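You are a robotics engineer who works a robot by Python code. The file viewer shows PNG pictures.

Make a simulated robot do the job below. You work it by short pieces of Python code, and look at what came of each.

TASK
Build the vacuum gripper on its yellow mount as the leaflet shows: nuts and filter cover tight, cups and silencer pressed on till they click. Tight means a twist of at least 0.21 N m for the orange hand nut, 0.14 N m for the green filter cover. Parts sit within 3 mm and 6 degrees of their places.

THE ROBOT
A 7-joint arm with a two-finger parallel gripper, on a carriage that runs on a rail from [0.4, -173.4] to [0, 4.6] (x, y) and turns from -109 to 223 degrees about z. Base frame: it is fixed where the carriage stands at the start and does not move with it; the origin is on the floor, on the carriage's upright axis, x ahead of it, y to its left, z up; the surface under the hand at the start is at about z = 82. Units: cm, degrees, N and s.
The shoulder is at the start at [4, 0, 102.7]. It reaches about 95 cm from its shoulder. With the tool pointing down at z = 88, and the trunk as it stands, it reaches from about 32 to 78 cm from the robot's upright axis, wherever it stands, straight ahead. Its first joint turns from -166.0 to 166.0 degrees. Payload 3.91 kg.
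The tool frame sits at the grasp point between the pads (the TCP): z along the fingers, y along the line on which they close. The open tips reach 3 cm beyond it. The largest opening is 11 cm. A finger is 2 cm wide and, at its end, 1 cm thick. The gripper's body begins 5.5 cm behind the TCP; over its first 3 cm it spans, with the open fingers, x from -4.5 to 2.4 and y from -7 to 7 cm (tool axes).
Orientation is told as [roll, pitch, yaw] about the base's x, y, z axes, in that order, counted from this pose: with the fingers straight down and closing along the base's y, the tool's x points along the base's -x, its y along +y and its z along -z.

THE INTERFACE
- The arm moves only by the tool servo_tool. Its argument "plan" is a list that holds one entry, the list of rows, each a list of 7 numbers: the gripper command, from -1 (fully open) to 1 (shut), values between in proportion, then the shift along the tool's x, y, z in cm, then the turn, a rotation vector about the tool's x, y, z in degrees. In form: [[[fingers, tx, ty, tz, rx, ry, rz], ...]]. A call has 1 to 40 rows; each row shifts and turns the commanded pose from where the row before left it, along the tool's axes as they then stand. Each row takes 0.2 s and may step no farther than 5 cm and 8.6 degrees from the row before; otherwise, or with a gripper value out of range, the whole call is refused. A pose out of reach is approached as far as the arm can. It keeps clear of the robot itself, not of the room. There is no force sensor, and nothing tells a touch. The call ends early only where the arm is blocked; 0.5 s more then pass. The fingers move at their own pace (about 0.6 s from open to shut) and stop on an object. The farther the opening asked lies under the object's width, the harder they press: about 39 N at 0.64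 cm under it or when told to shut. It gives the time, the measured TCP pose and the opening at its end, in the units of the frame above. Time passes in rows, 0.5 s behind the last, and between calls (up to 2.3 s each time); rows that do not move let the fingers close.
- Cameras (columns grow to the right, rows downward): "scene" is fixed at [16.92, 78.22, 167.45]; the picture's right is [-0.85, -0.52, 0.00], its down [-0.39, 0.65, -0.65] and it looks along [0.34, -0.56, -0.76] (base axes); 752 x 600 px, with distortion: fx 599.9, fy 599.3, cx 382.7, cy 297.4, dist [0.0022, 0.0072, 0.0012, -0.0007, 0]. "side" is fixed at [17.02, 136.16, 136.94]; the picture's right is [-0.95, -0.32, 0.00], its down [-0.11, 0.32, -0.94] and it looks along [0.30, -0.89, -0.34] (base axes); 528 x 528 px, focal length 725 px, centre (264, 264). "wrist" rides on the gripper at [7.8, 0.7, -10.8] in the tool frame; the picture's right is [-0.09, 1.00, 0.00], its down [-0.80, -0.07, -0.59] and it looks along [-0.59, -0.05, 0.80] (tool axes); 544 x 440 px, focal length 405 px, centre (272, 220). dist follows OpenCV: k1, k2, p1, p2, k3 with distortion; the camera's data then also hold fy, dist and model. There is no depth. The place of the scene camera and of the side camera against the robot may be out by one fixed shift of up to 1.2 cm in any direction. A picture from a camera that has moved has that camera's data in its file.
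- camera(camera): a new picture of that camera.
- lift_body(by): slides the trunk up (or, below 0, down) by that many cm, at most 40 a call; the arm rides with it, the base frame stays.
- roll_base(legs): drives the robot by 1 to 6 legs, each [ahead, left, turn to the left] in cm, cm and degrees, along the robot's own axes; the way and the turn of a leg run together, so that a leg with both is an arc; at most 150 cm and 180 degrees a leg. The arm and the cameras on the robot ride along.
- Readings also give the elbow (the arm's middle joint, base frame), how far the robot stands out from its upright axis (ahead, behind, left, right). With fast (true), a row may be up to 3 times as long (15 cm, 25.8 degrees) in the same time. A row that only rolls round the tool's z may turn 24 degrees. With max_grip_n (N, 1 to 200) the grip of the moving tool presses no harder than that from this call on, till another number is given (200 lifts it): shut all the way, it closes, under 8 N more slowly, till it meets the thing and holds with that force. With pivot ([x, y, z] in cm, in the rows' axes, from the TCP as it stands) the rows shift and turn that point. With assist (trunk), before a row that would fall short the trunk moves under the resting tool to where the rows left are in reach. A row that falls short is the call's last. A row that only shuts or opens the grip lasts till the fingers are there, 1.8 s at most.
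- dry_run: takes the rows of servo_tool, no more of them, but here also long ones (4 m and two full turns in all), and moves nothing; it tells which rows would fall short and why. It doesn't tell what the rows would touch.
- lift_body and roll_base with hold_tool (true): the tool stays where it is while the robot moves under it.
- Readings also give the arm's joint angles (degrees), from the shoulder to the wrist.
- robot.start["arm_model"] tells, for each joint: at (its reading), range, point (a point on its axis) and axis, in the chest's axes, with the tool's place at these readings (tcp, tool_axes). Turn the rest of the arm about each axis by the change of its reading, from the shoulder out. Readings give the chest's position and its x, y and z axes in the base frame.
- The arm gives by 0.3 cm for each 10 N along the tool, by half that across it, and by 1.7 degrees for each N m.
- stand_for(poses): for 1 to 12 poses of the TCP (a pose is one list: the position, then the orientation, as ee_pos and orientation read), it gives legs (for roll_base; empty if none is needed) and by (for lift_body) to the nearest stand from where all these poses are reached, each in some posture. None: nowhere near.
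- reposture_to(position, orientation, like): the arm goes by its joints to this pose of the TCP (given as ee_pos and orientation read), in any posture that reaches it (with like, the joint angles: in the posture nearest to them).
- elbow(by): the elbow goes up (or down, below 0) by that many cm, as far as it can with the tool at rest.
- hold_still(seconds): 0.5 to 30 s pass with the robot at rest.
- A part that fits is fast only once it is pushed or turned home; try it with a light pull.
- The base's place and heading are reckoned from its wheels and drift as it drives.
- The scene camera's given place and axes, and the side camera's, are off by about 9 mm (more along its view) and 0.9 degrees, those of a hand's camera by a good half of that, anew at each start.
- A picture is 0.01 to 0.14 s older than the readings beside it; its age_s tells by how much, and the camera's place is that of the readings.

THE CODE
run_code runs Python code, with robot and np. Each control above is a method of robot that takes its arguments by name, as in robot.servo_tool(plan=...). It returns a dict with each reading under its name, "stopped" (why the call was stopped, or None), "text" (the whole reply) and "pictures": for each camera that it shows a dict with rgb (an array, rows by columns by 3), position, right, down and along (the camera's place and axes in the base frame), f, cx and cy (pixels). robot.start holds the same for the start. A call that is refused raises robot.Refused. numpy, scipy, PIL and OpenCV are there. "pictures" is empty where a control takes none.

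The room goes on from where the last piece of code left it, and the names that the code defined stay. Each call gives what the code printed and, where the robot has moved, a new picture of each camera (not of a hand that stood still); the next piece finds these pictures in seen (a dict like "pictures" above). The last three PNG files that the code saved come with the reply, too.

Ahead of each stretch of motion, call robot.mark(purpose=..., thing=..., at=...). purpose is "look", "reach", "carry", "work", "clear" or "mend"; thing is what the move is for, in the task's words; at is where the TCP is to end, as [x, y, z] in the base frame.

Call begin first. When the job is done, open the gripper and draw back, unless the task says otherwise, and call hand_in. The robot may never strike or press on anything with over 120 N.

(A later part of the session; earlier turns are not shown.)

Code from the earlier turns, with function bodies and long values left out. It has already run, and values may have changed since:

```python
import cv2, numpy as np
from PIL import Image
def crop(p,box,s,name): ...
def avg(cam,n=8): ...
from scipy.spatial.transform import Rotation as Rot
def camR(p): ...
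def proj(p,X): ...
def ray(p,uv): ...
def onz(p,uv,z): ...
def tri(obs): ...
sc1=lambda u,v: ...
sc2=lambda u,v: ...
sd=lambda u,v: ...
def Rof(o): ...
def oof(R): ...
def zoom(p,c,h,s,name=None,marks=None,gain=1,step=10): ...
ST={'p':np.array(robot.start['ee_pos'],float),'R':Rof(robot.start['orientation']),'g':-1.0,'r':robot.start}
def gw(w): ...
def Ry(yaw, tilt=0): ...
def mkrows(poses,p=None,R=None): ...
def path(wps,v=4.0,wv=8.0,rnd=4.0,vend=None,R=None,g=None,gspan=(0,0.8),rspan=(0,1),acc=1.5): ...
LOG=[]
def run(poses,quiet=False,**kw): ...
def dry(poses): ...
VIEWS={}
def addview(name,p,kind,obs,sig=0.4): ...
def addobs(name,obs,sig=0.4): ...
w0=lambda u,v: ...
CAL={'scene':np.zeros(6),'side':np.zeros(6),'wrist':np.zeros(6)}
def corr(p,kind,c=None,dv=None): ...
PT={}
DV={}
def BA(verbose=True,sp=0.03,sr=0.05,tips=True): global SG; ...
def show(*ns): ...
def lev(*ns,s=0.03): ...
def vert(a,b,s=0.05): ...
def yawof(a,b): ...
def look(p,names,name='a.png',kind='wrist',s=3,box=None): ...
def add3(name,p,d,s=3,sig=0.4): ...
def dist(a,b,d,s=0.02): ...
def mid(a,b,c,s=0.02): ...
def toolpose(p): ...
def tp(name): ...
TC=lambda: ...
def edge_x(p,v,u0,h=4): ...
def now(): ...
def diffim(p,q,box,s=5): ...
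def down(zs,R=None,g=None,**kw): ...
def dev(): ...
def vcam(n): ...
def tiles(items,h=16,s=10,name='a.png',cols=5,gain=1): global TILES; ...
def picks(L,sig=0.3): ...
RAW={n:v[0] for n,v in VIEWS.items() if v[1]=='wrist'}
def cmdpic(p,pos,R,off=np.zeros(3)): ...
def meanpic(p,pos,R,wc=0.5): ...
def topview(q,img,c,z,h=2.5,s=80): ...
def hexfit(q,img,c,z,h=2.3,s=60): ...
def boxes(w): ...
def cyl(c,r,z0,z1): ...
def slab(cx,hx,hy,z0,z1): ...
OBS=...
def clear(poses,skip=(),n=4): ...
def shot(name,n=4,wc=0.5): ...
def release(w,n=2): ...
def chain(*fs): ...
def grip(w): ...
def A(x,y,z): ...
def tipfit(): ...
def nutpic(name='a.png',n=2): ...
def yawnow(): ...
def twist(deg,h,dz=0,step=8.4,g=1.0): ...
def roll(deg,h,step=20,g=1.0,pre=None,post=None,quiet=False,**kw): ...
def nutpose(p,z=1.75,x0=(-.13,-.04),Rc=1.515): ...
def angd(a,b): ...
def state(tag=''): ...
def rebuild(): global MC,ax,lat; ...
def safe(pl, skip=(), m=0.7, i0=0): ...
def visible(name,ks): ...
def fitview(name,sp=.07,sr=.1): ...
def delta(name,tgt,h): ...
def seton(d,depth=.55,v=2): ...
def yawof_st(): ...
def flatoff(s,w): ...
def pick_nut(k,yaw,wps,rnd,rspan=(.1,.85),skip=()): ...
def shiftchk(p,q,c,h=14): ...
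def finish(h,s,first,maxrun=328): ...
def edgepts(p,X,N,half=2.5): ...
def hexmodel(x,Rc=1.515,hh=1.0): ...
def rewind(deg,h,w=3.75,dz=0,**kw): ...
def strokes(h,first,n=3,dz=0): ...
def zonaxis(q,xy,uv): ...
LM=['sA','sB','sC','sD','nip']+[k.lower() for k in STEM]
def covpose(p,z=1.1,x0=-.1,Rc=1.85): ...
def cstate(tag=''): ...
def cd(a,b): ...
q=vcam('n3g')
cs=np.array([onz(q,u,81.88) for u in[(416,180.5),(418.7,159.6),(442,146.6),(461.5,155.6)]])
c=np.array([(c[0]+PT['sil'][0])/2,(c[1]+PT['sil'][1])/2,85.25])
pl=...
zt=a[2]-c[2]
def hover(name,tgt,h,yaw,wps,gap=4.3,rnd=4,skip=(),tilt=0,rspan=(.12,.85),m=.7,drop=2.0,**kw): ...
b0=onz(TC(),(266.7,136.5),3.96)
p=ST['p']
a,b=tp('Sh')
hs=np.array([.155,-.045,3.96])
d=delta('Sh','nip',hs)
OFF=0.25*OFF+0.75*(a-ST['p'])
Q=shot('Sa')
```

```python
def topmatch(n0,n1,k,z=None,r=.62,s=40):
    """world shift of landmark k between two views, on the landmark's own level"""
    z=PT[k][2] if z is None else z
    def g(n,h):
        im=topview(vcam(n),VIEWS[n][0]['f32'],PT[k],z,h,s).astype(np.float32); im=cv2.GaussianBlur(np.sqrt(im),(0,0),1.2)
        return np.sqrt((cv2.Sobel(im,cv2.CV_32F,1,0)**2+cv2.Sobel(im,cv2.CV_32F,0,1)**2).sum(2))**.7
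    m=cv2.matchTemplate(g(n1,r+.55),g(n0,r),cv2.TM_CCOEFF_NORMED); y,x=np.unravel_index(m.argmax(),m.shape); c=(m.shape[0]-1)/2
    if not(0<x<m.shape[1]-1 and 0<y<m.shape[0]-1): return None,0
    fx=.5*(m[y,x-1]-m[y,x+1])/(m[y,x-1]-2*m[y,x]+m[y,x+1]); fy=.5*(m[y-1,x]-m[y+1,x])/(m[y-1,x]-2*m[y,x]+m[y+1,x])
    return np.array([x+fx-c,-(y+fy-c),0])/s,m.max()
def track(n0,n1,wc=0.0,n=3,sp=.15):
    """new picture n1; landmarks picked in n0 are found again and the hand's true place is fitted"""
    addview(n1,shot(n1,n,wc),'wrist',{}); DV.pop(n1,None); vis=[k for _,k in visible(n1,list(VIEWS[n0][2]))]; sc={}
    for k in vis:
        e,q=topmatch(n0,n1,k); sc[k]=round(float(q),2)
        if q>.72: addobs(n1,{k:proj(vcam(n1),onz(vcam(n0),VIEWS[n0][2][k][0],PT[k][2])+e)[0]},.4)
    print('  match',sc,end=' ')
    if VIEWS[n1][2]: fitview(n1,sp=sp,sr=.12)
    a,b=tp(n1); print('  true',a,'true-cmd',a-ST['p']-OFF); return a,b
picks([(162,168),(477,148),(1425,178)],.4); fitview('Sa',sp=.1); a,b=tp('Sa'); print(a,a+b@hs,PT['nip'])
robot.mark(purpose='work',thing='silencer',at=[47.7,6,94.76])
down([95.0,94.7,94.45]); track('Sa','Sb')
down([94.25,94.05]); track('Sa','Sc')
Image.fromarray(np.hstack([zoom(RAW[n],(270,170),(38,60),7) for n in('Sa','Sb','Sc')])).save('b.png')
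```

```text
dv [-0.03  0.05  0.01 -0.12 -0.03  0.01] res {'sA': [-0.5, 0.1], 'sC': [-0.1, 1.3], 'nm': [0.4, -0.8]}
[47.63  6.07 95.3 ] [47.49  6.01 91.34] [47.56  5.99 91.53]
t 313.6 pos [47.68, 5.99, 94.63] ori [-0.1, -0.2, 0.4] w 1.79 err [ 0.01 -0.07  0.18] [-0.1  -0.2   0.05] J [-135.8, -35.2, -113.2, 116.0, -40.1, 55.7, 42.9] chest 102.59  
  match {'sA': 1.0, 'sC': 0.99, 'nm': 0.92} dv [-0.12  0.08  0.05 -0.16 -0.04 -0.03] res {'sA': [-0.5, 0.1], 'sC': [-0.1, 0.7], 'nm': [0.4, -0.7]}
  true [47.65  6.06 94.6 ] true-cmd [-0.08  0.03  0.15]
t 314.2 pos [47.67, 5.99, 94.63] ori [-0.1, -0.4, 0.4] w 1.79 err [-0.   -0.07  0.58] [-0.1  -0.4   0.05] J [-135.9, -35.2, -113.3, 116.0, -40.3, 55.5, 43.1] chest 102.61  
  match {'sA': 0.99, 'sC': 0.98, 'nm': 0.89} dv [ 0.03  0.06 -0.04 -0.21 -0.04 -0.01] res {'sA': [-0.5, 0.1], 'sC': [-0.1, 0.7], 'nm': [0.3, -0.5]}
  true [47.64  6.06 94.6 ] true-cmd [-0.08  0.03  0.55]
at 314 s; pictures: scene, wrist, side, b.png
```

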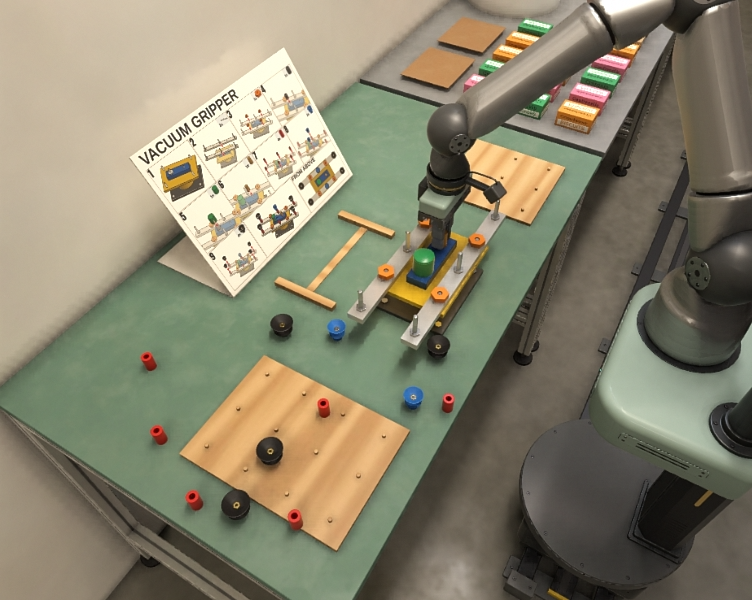

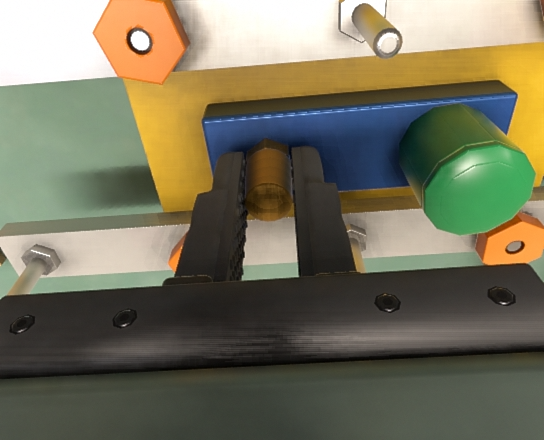

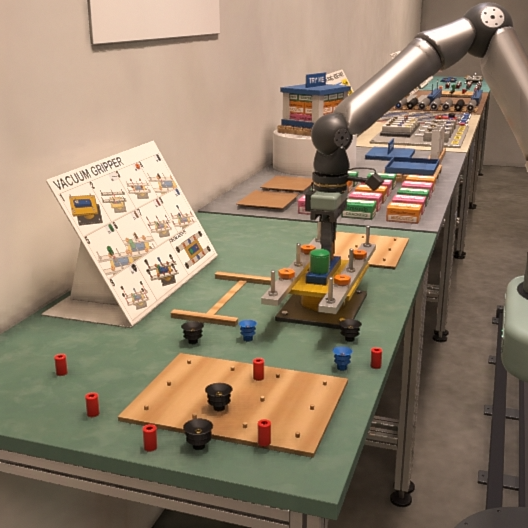

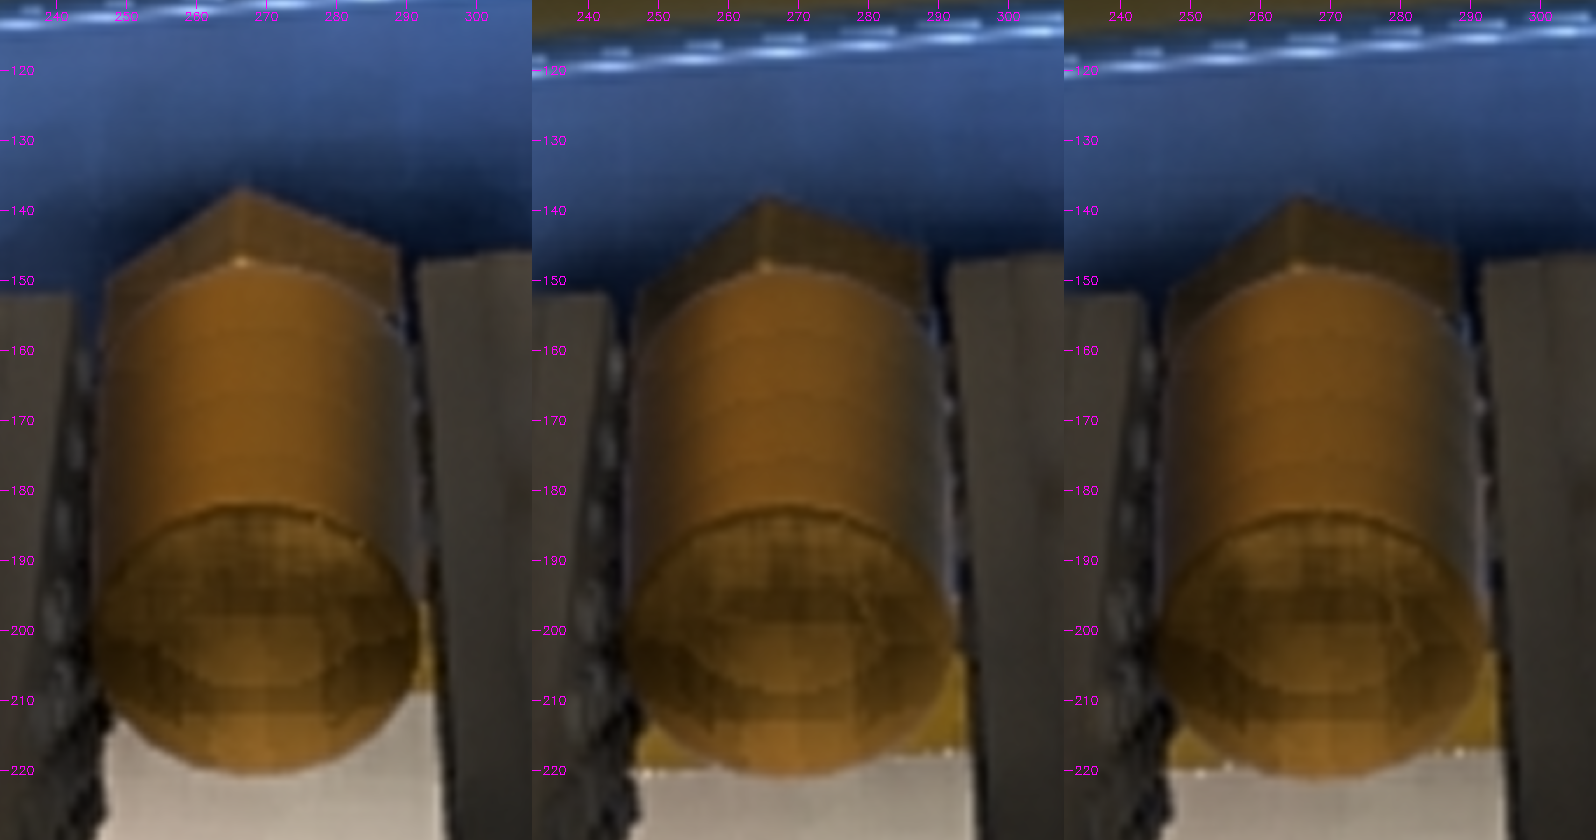

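```python
print(PT['bl1'],PT['bl2'])
down([94.5,94.85]); track('Sa','Sd')
Image.fromarray(np.hstack([zoom(RAW[n],(270,170),(38,60),7) for n in('Sc','Sd')])).save('b.png')
```

```text
[49.35  3.55 90.73] [45.65  3.43 90.75]
t 314.8 pos [47.67, 5.99, 94.63] ori [-0.1, -0.4, 0.4] w 1.79 err [-0.   -0.07 -0.22] [-0.1  -0.4   0.05] J [-135.6, -35.0, -113.0, 116.1, -40.1, 55.5, 43.0] chest 102.5  
  match {'sA': 0.99, 'sC': 0.98, 'nm': 0.9} dv [ 0.03  0.05 -0.05 -0.21 -0.03 -0.01] res {'sA': [-0.5, 0.0], 'sC': [-0.1, 0.6], 'nm': [0.3, -0.5]}
  true [47.65  6.06 94.6 ] true-cmd [-0.08  0.03 -0.25]
at 315 s; pictures: scene, wrist, side, b.png
```

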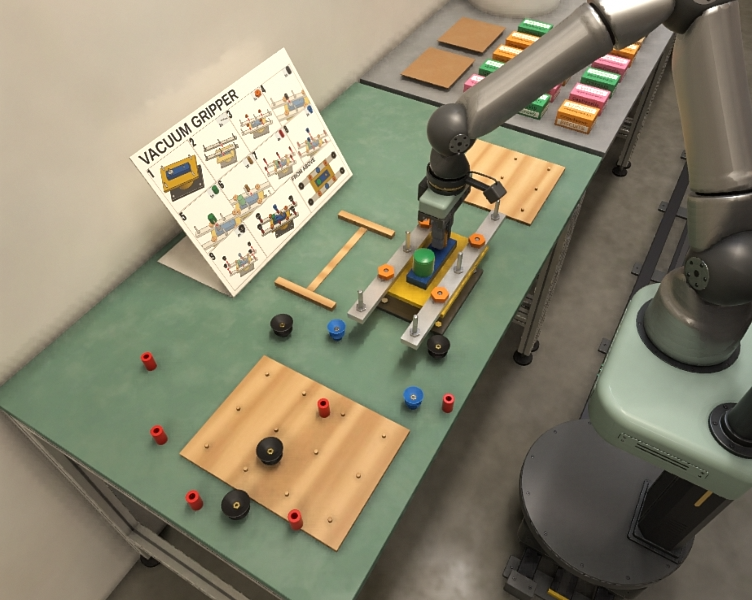

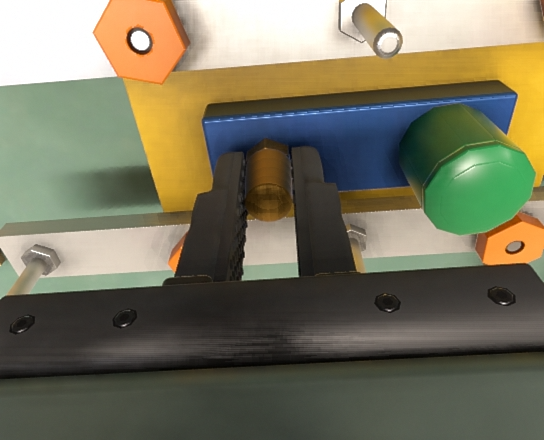

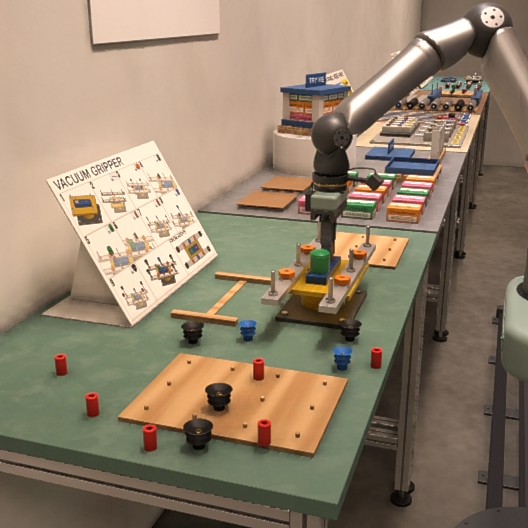

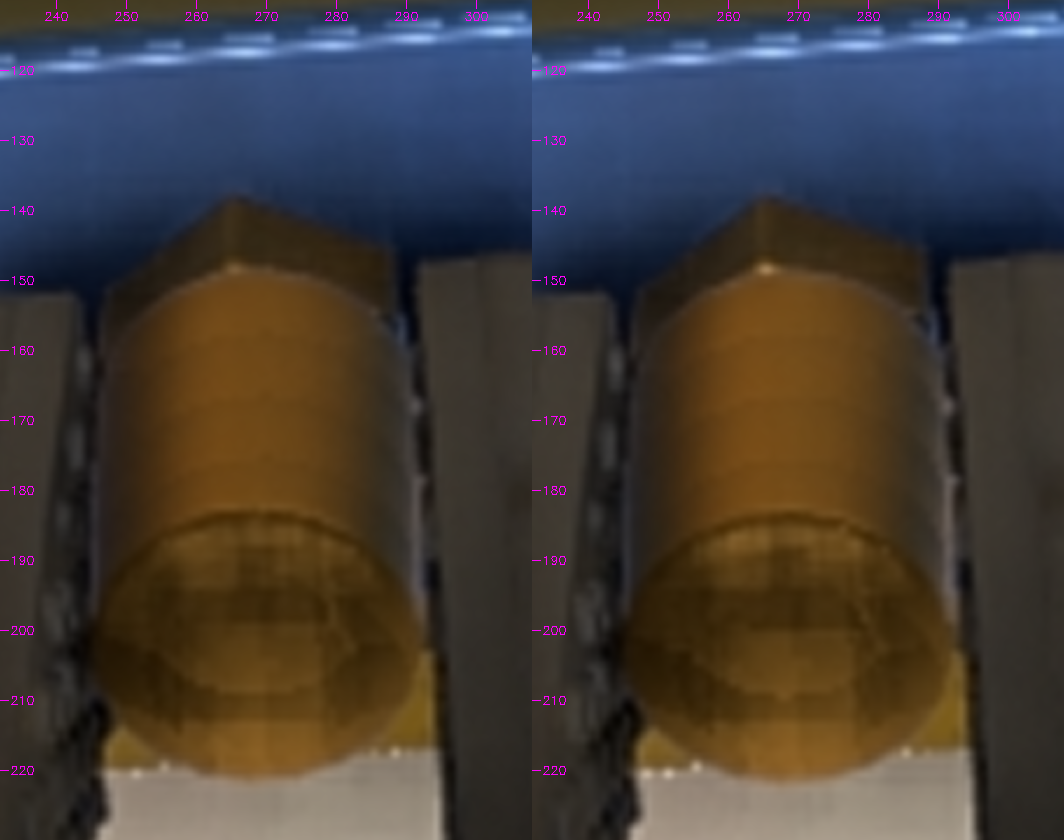

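```python
def pose6(gp,R,zg=2.1): return [float(v) for v in np.r_[np.array(gp)-R@[0,0,zg],oof(R)]]
show('r1','r2','r3','r4','r5','r6','k1','k2','k3','k4','u1','u2')
def gpose(k,tilt,flip=True,sh=(2.,8.)):
    c=PT[k]; az=np.degrees(np.arctan2(c[1]-sh[1],c[0]-sh[0])); R=Ry(az+180,-tilt) if flip else Ry(az,tilt)
    return pose6([c[0],c[1],c[2]-1.1],R)
for t1,t2,t3 in((45,35,20),(50,40,25),(60,50,35)):
    for flip in(True,False):
        ps=[gpose('r1',t1,flip),gpose('r2',t2,flip),gpose('r3',t3,flip),gpose('r4',0,flip),gpose('k4',8,flip),gpose('r6',0,flip),[42.3,-6.3,96,0,0,0],[52.7,-6.4,96,0,0,0]]
        print(t1,flip,robot.stand_for(poses=ps)['text'].replace('\n',' '))
print(ps[0])
print('k4',robot.stand_for(poses=[gpose('k4',0,False)])['text'])
S=avg('scene',2); D=avg('side',2); zoom(S,(630,420),(122,180),3,'a.png',step=20); zoom(D,(460,400),(68,128),4,'b.png',step=20)
qs=corr(S,'scene'); print('table edge',[onz(qs,u,81.9) for u in[(603,157),(470,390),(400,520),(358,600)]])
```

```text
r1 [80.41 48.9  85.07] [0.12 0.13 0.14]
r2 [69.13 58.14 85.08] [0.11 0.12 0.14]
r3 [57.49 63.1  85.08] [0.1  0.12 0.14]
r4 [43.16 58.37 85.88] [0.09 0.11 0.15]
r5 [49.64 41.82 85.85] [0.09 0.12 0.16]
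r6 [33.31 30.8  85.07] [0.07 0.11 0.14]
k1 [64.94 32.13 85.45] [0.11 0.15 0.17]
k2 [39.4  22.43 85.31] [0.07 0.15 0.17]
k3 [52.02 52.28 86.09] [0.09 0.12 0.15]
k4 [51.49 60.88 85.24] [0.1  0.12 0.15]
u1 [56.34 28.02 85.25] [0.1  0.15 0.17]
u2 [38.4  33.18 85.22] [0.08 0.13 0.16]
45 True legs: None by: None
45 False legs: None by: None
50 True legs: [[-0.01, 5.04, 0.0], [0.0, 0.0, 15.0]] by: 0.0
50 False legs: [[-0.01, 5.04, 0.0], [0.0, 0.0, 15.0]] by: 0.0
60 True legs: [[-0.01, 5.04, 0.0]] by: 0.0
60 False legs: [[-0.01, 5.04, 0.0]] by: 0.0
[78.79766209818632, 48.061785132750835, 85.02122646262923, 3.1805546814635168e-15, -59.999999999999986, 27.548964287792046]
k4 legs: None
by: None
table edge [array([ 31.56, -47.73,  81.9 ]), array([31.6 , 25.77, 81.9 ]), array([31.1 , 50.32, 81.9 ]), array([30.75, 62.18, 81.9 ])]
at 315 s; pictures: scene, wrist, side, a.png, b.png
```

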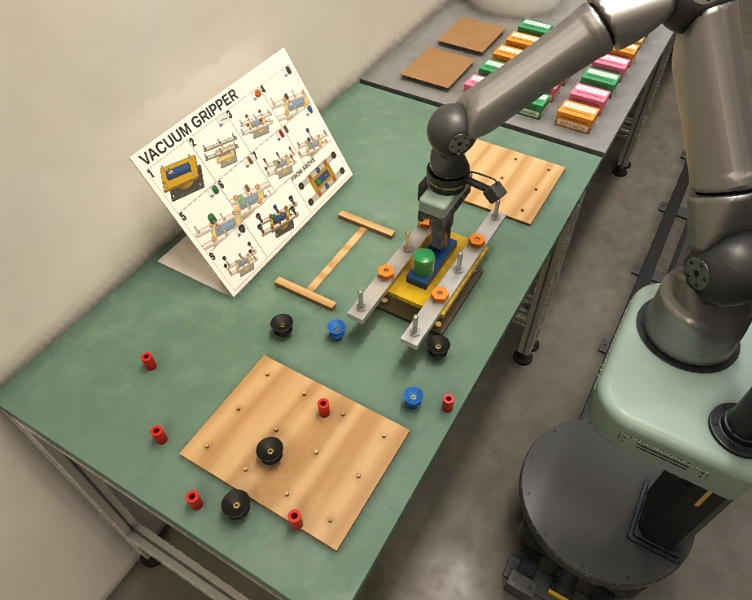

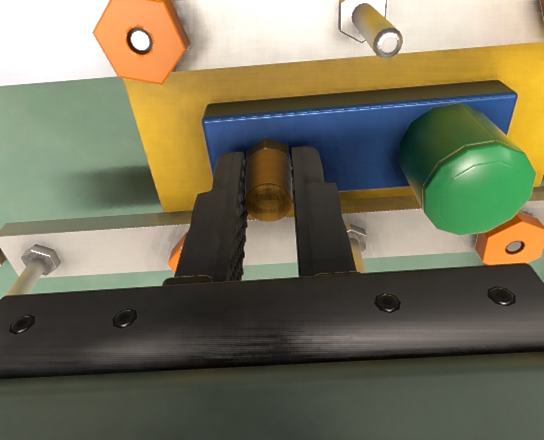

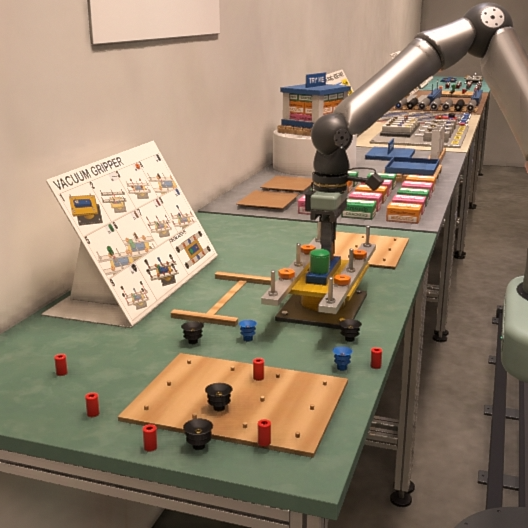

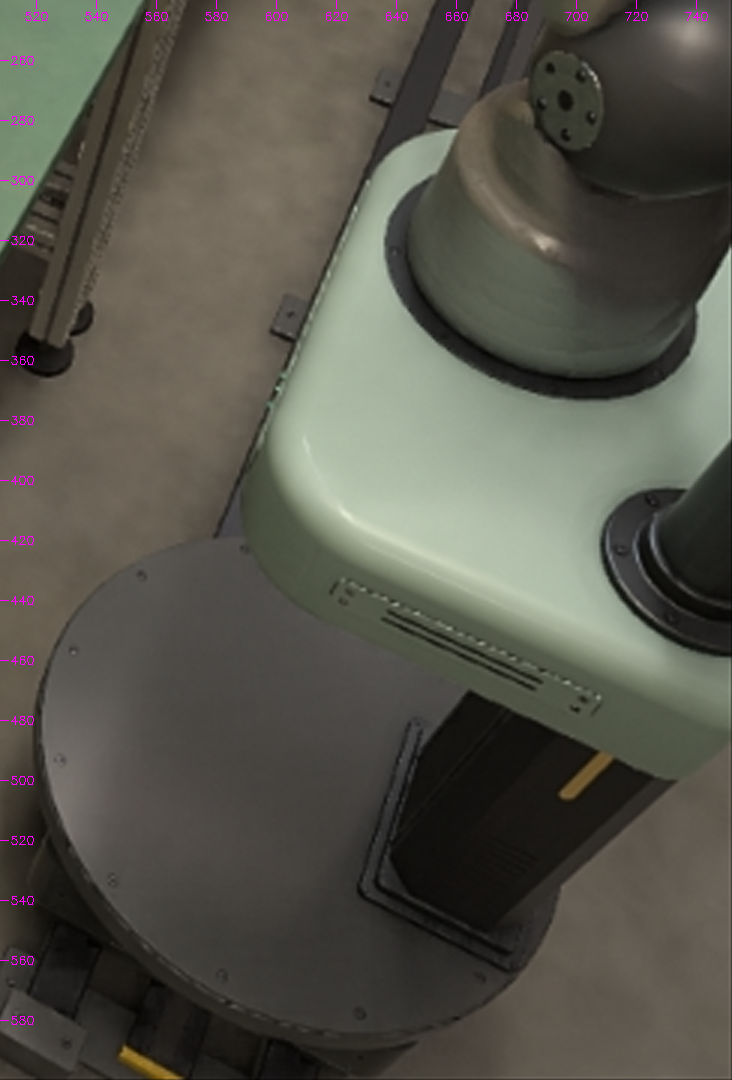

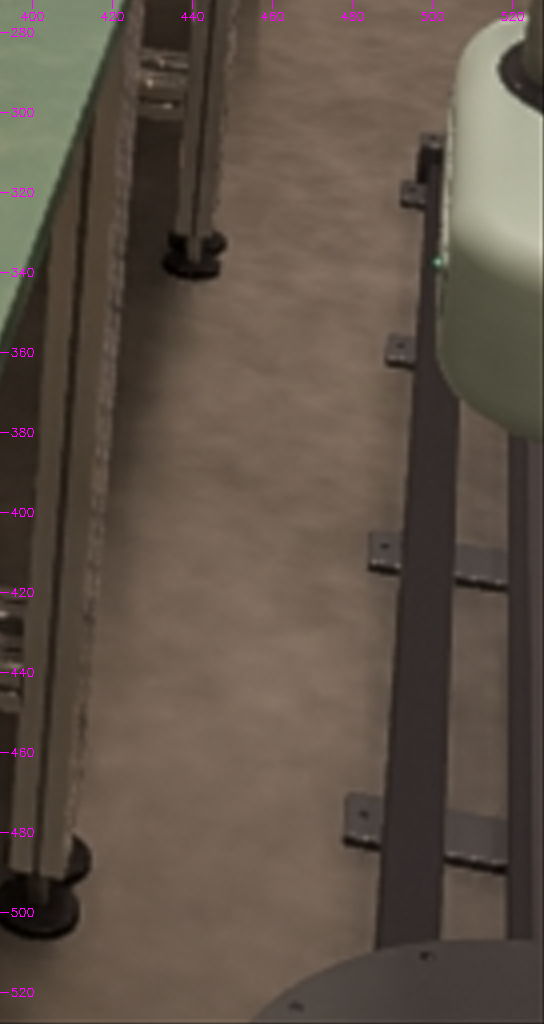

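```python
OBS['sil']=cyl(PT['nip'],1.0,90.8,94.1)
robot.mark(purpose='clear',thing='silencer',at=[47.7,6,101])
p=ST['p']
pl=chain(lambda:[(np.r_[p[:2],94.62],ST['R'],gw(2.6)),(np.r_[p[:2],94.62],ST['R'],gw(3.3))],lambda:path([[p[0],p[1],101]],v=3))
run(pl); dev(); addview('B0',shot('B0'),'wrist',{})
robot.mark(purpose='reach',thing='red spacers',at=[47.7,6,101])
r=robot.roll_base(legs=[[0,4.6,0],[0,0,70]],hold_tool=True); print(r['text']); ST['r']=r
Q=avg('wrist',4); RAW['B1']=Q; addview('B1',Q,'wrist',{}); print(toolpose(Q)[0],oof(toolpose(Q)[1]))
tiles(visible('B0',LM)+visible('B1',LM),h=24,s=6,cols=6)
```

```text
t 316.5 pos [47.59, 5.96, 101.03] ori [0.1, -0.2, 0.3] w 3.28 err [-0.08 -0.1   0.03] [ 0.1  -0.2  -0.05] J [-130.4, -30.2, -106.5, 111.8, -32.8, 62.9, 37.4] chest 102.79  
  at [ 47.54   5.89 101.12] dev [-0.18 -0.14  0.12] rot [ 0.07 -0.04  0.13]
time: 327.9
ee_pos: [47.59, 6.44, 101.06]
orientation: [0.2, -0.1, 0.8]
width: 3.28
joint angles: [-59.6, -26.5, -119.9, 107.5, -26.1, 61.0, 19.7]
elbow: [15.71, -3.88, 135.9]
trunk travel left (down, up): [-47.2, 11.8]
robot x, y, heading: [0.02, 4.4, 70.5]
stands out: [23.7, 191.4, 24.3, 77.8]
chest position: [0.03, 4.66, 102.62]
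chest axes: [[0.3332, 0.9429, 0.0], [-0.9429, 0.3332, 0.0], [0.0, 0.0, 1.0]]
[ 47.44   6.33 101.07] [ 0.21 -0.11  0.92]
at 328 s; pictures: scene, wrist, side, a.png
```

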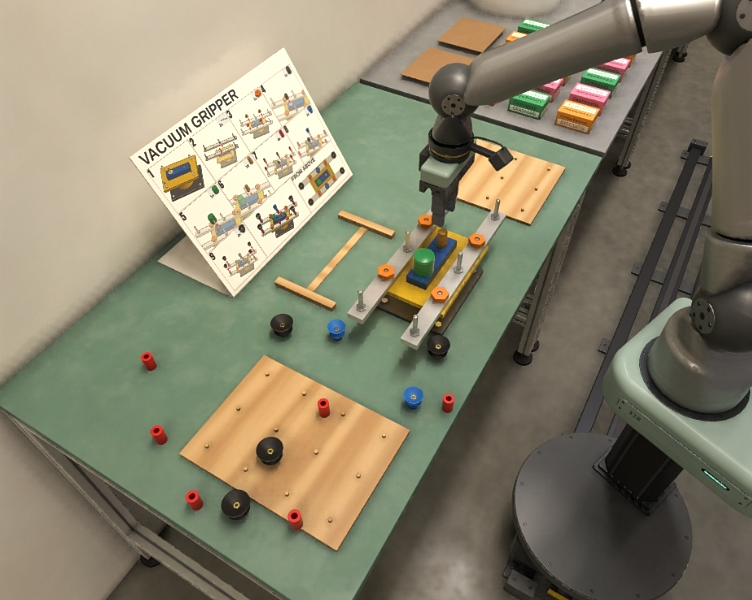

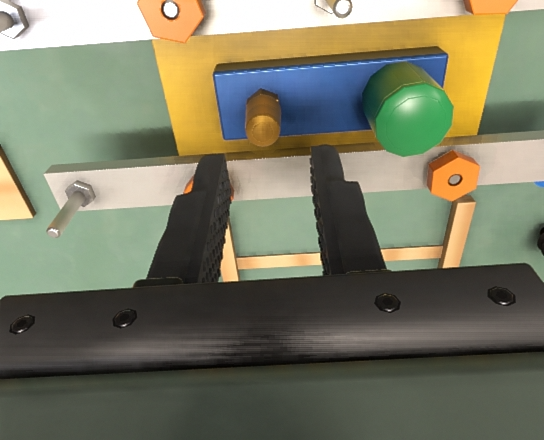

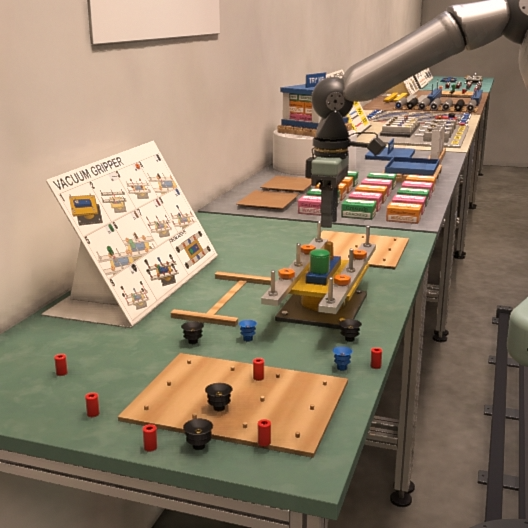

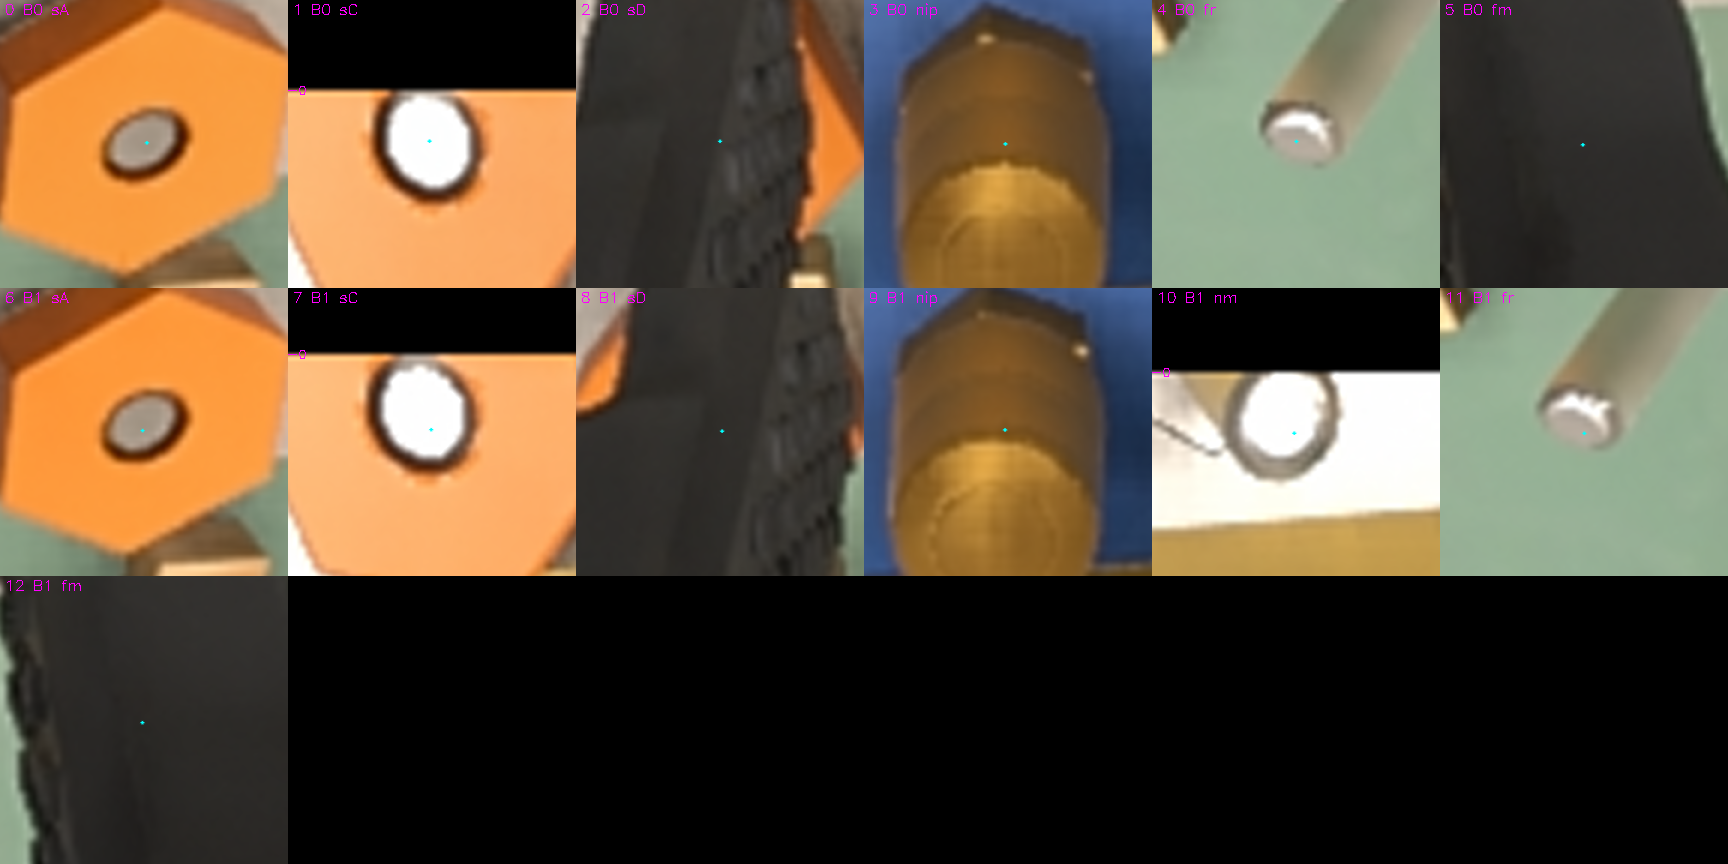

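```python
picks([(146,144),(429,141),(1297,143),(144,426),(422,411),(1281,412),(1577,426)],.4); fitview('B0'); fitview('B1',sp=.3,sr=.3)
a,b=tp('B1'); print(a,oof(b)); ST['p']=a.copy(); ST['R']=b.copy(); OFF=np.zeros(3); LOG.append((a.copy(),b.copy(),{}))
for k in('r1','r2','r3','r4','r5','r6'): OBS[k]=cyl(PT[k],.9,81.9,PT[k][2])
for k,r_ in dict(k1=2,k2=2,k3=2,k4=2,u1=1.6,u2=1.6).items(): OBS[k]=cyl(PT[k],r_,81.9,PT[k][2]+.3)
it=[(n,k) for n in('N1h','N3h','Ch','Ca','Cb') for k in('r6','u2') if visible(n,[k])]+[(n,k) for n in ('Fh','N3t','Cf') for k in('k1','k2') if visible(n,[k])]
tiles(it,h=28,s=6,cols=5,gain=1.5)
```

```text
dv [-0.    0.   -0.    0.01  0.    0.  ] res {'sA': [0.1, -0.1], 'sC': [0.0, 0.2], 'fr': [-0.1, -0.1]}
dv [ 0.19  0.17  0.01 -0.28  0.21 -0.12] res {'sA': [0.0, -0.4], 'sC': [-0.2, 0.6], 'nm': [0.4, 0.1], 'fr': [-0.3, -0.3]}
[ 47.59   6.43 101.05] [-0.06  0.11  0.8 ]
at 328 s; pictures: a.png
```

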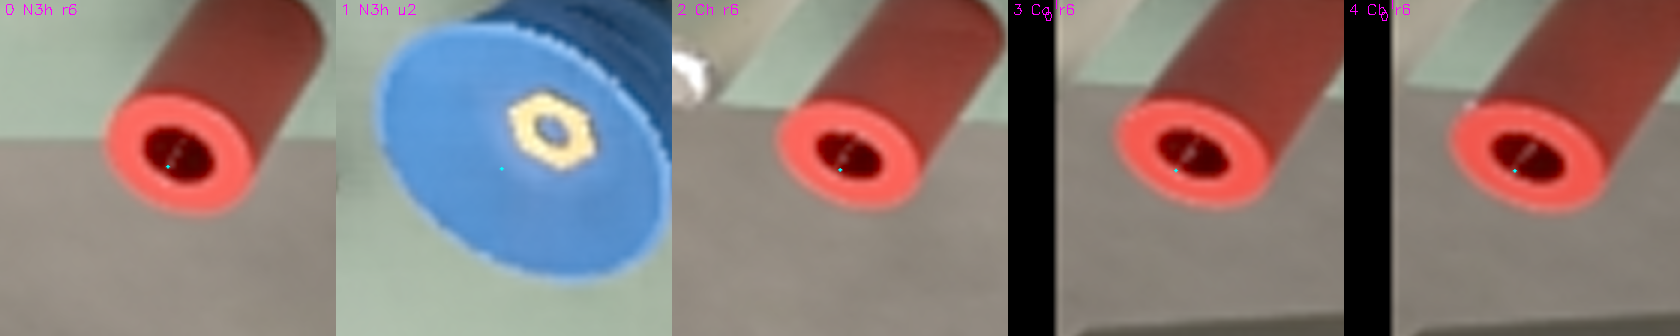

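```python
picks([(179,155),(527,152),(849,156),(1193,154),(1528,158)],.4)
for n in('B1','Sb','Sc','Sd'): VIEWS.pop(n,None)
for n in list(VIEWS):
    if not any(sum(k in u[2] for u in VIEWS.values())>=2 for k in VIEWS[n][2]): del VIEWS[n]
old={k:PT[k].copy() for k in PT}; BA(False,sp=.08,sr=.1); print(CAL); show('sA','sC','nr','nm','nl','fr','fm','fl','r1','r2','r3','r4','r5','r6','u2'); print(tipfit()[0])
sh=np.mean([PT[k]-old[k] for k in('sA','sB','sC','sD')],0); print('shift',sh); ST['p']=ST['p']+sh
ODO=np.array([.1,.08,0])
def meanpic(p,pos,R,wc=0.5):
    a,b=toolpose(p); a=a+ODO; Rm=Rot.from_rotvec(wc*Rot.from_matrix(R@b.T).as_rotvec()).as_matrix()@b
    return cmdpic(p,(1-wc)*a+wc*(pos+OFF),Rm)
def dev():
    a,b=now(); d=a+ODO-ST['p']-OFF; print('  at',a+ODO,'dev',d,'rot',Rot.from_matrix(b@ST['R'].T).as_rotvec(degrees=True)); return d
```

```text
{'scene': array([-0.42,  0.3 ,  0.09, -0.07,  0.51,  0.85]), 'side': array([-0.11,  0.01, -0.37,  0.28, -0.08,  0.03]), 'wrist': array([ 0.19,  0.02, -0.8 ,  0.03, -0.27, -0.05])}
sA [52.71 17.11 91.37] [0.02 0.02 0.11]
sC [42.36  2.07 91.37] [0.02 0.02 0.11]
nr [42.31 -6.33 94.47] [0.04 0.04 0.11]
nm [42.36  9.69 94.47] [0.02 0.02 0.11]
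nl [42.39 25.7  94.47] [0.04 0.04 0.11]
fr [52.69 -6.42 94.47] [0.04 0.04 0.11]
fm [52.64  9.6  94.46] [0.02 0.02 0.11]
fl [52.58 25.61 94.47] [0.05 0.04 0.11]
r1 [80.48 48.8  84.99] [0.12 0.12 0.13]
r2 [69.19 58.05 85.  ] [0.11 0.12 0.13]
r3 [57.55 63.02 85.  ] [0.1  0.12 0.13]
r4 [43.21 58.31 85.82] [0.09 0.11 0.15]
r5 [49.68 41.77 85.81] [0.08 0.12 0.16]
r6 [33.4  30.71 84.95] [0.06 0.05 0.12]
u2 [38.49 32.98 85.02] [0.06 0.06 0.12]
[ 0.1  -0.02  2.91  0.94]
shift [-0.  0. -0.]
at 328 s; pictures: none, as the robot has not moved
```

```python
def pick(k,what,gp,R,wps,rnd,w0,w1,zg=2.1,rspan=(.05,.8),skip=(),m=.7,**kw):
    T=np.array(gp)-R@[0.02,-.03,zg]-OFF
    pl=chain(lambda:path(list(wps)+[T+[0,0,7],T+[0,0,.5]],R=R,g=gw(w0),gspan=(.1,.5),rspan=rspan,rnd=list(np.broadcast_to(rnd,len(wps)))+[4],vend=.6)+[(T,R,gw(w0))],lambda:grip(w1))
    safe(pl,[k]+list(skip),m); robot.mark(purpose='reach',thing=what,at=[float(v) for v in T])
    run(pl,**kw); dev(); Q=shot(k+'g'); addview(k+'g',Q,'wrist',{}); return Q
c=PT['r6']; Q=pick('r6','red spacer',[c[0],c[1],c[2]-1.3],Ry(25),[[38,24,100.5]],6,3.4,2.0,max_grip_n=25)
a,b=toolpose(Q); zt=a[2]-c[2]; print(zt); zoom(Q,(270,175),(60,60),7,'a.png',marks=proj(TC(),[0,-.03,zt]),gain=1.5)
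```

```text
15 rows [('barN', (2.94, 4)), ('u2', (2.99, 1)), ('NM', (3.43, 1)), ('cover', (3.54, 0))] every row is in reach
t 331.8 pos [33.31, 30.63, 85.68] ori [0.1, -0.4, 25.0] w 1.67 err [-0.1  -0.11 -0.07] [ 0.26 -0.32  0.  ] J [-101.2, -33.5, -129.1, 128.6, -45.1, 37.2, 50.8] chest 102.61  
  at [33.43 30.64 85.7 ] dev [ 0.03 -0.1  -0.05] rot [ 0.32 -0.27 -0.03]
0.7772479495209126
at 332 s; pictures: scene, wrist, side, a.png
```

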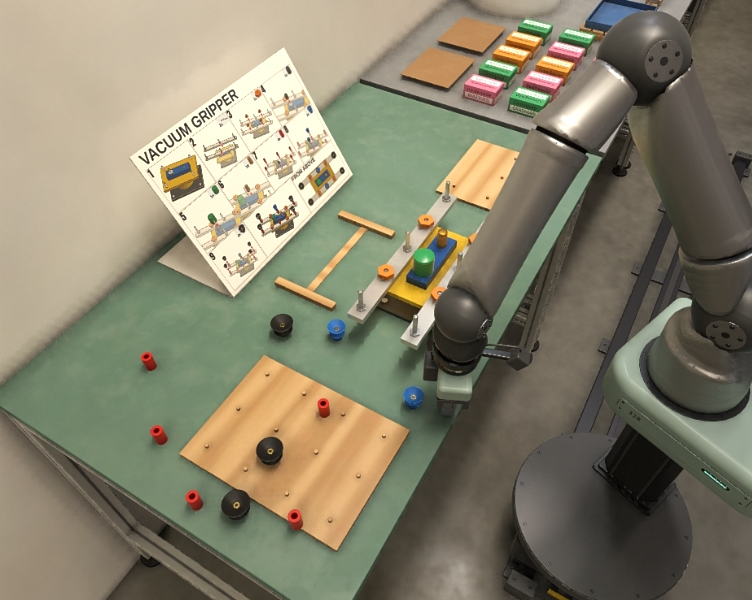

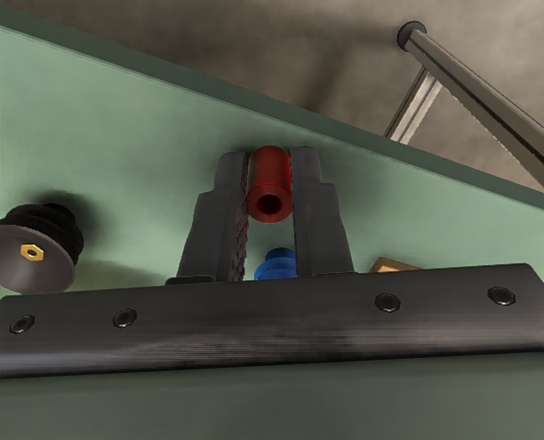

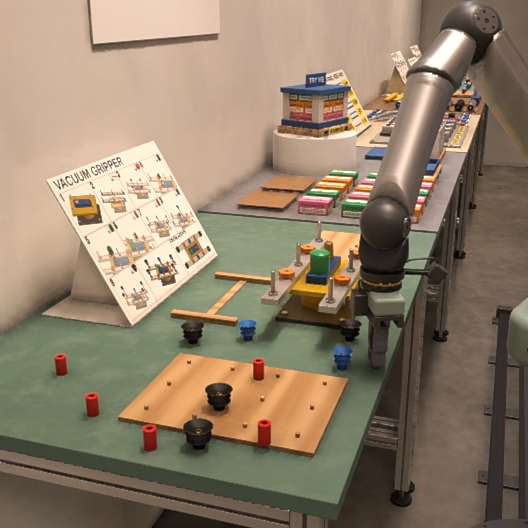

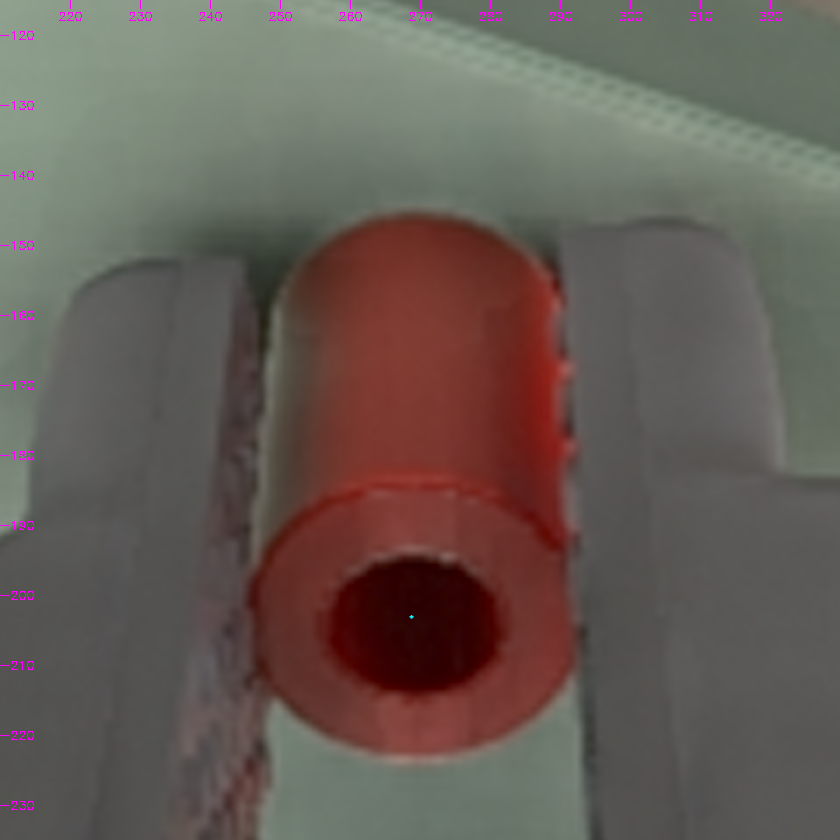

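```python
def retune(rot=None,f=.6):
    if rot is None: rot=Rot.from_matrix(now()[1]@ST['R'].T).as_rotvec(degrees=True)*f
    ST['R']=Rot.from_rotvec(rot,degrees=True).as_matrix()@ST['R']
retune([.28,-.24,0]); ODO=np.array([.07,.08,0])
t=onz(TC(),(269.3,204.0),.78); print(t,[onz(TC(),(269.5,145.3),z) for z in(3.78,3.88)],onz(TC(),(269.3,183.2),.78),onz(TC(),(269.3,223.3),.78))
h=np.array([t[0],t[1],3.83])
robot.mark(purpose='carry',thing='red spacer',at=[52.7,-6.4,94.3])
p=ST['p']; Q=hover('R6h','fr',h,0,[[p[0],p[1],100.5],[45,12,102.5]],gap=3.0,rnd=[7,8],skip=['r6'],drop=1.5)
tiles(visible('R6h',LM)); Image.fromarray(diffim(RAW['r6g'],Q,((270,170),(45,60)),7)).save('b.png')
```

```text
[-0.04 -0.02  0.78] [array([0.82, 0.04, 3.78]), array([0.78, 0.04, 3.88])] [0.84 0.07 0.78] [-0.92 -0.1   0.78]
20 rows [('u2', (3.09, 1)), ('barN', (3.69, 4)), ('FR', (3.85, 1)), ('NL', (3.94, 4))] every row is in reach
t 336.0 pos [52.64, -6.46, 101.24] ori [0.1, -0.2, 0.3] w 1.67 err [-0.01 -0.05 -0.06] [ 0.1 -0.2  0.3] J [-55.0, -36.4, -123.9, 92.4, -31.9, 68.6, 8.3] chest 102.6  
  at [ 52.68  -6.4  101.32] dev [0.03 0.01 0.02] rot [0.21 0.1  0.25]
at 336 s; pictures: scene, wrist, side, a.png, b.png
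```

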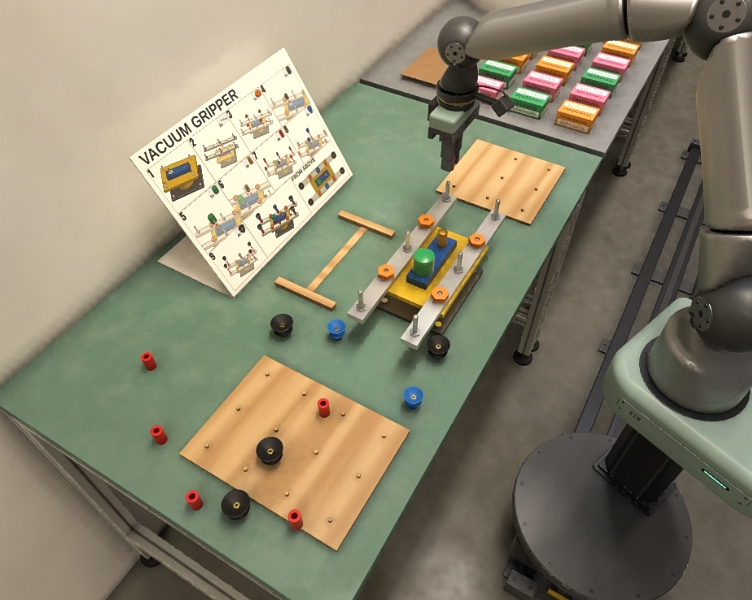

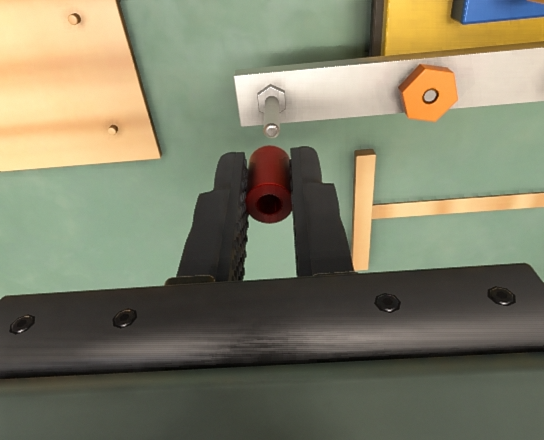

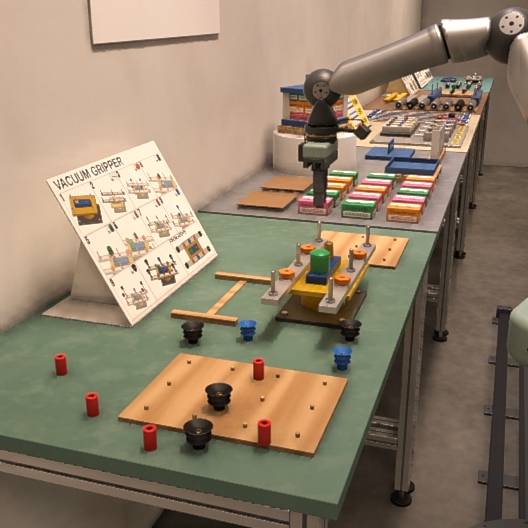

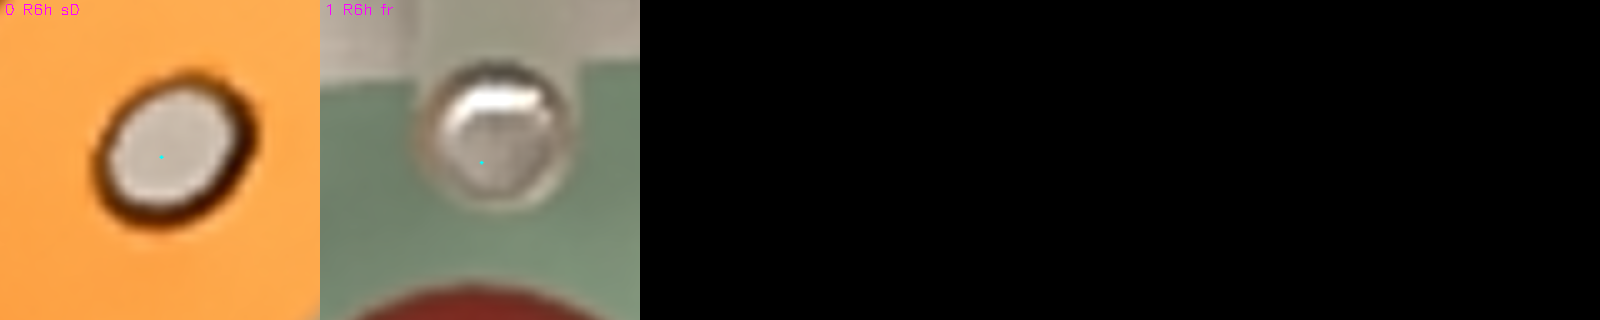

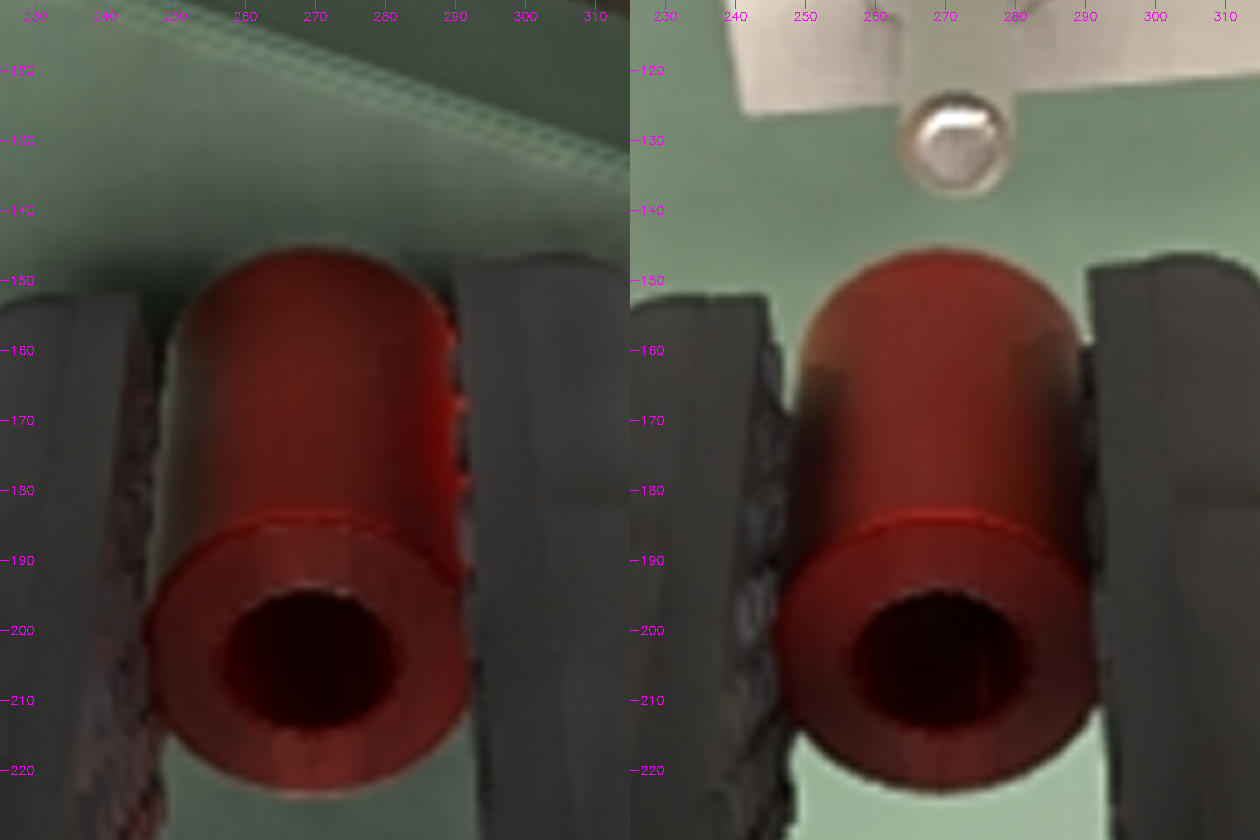

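```python
def place_spacer(name,tgt,h,depth=3.97):
    fitview(name,sp=.1,sr=.1); d=delta(name,tgt,h); a,b=tp(name); print('true-cmd',a-ST['p']-OFF)
    dv,p0=seton(d,depth=.5)
    if dv[2]>.25: print('did not enter'); return False
    down([p0[2]-z for z in(1.2,2.2,3.1,3.7,depth)],quiet=True); dv=dev(); P=avg('wrist',3)
    Image.fromarray(diffim(RAW[name],P,((270,170),(45,60)),7)).save('b.png'); return dv[2]<.3
picks([(172,147),(494,153)],.4); ok=place_spacer('R6h','fr',np.array([-.05,-.02,3.78])); print(ok)
```

```text
dv [ 0.03 -0.05  0.03 -0.01 -0.02 -0.02] res {'sD': [0.0, 0.1], 'fr': [-0.1, -0.0]}
delta [-0.05  0.05 -3.09]
true-cmd [ 0.05 -0.05  0.04]
t 337.6 pos [52.67, -6.23, 98.18] ori [-0.1, 0.1, 0.1] w 1.67 err [0.07 0.13 0.46] [-0.1  0.1  0.1] J [-56.6, -38.2, -126.4, 94.6, -33.6, 64.7, 9.7] chest 102.66  
  at [52.8  -6.25 98.32] dev [0.2  0.11 0.61] rot [-0.01  0.12  0.09]
did not enter
False
at 338 s; pictures: scene, wrist, side
```

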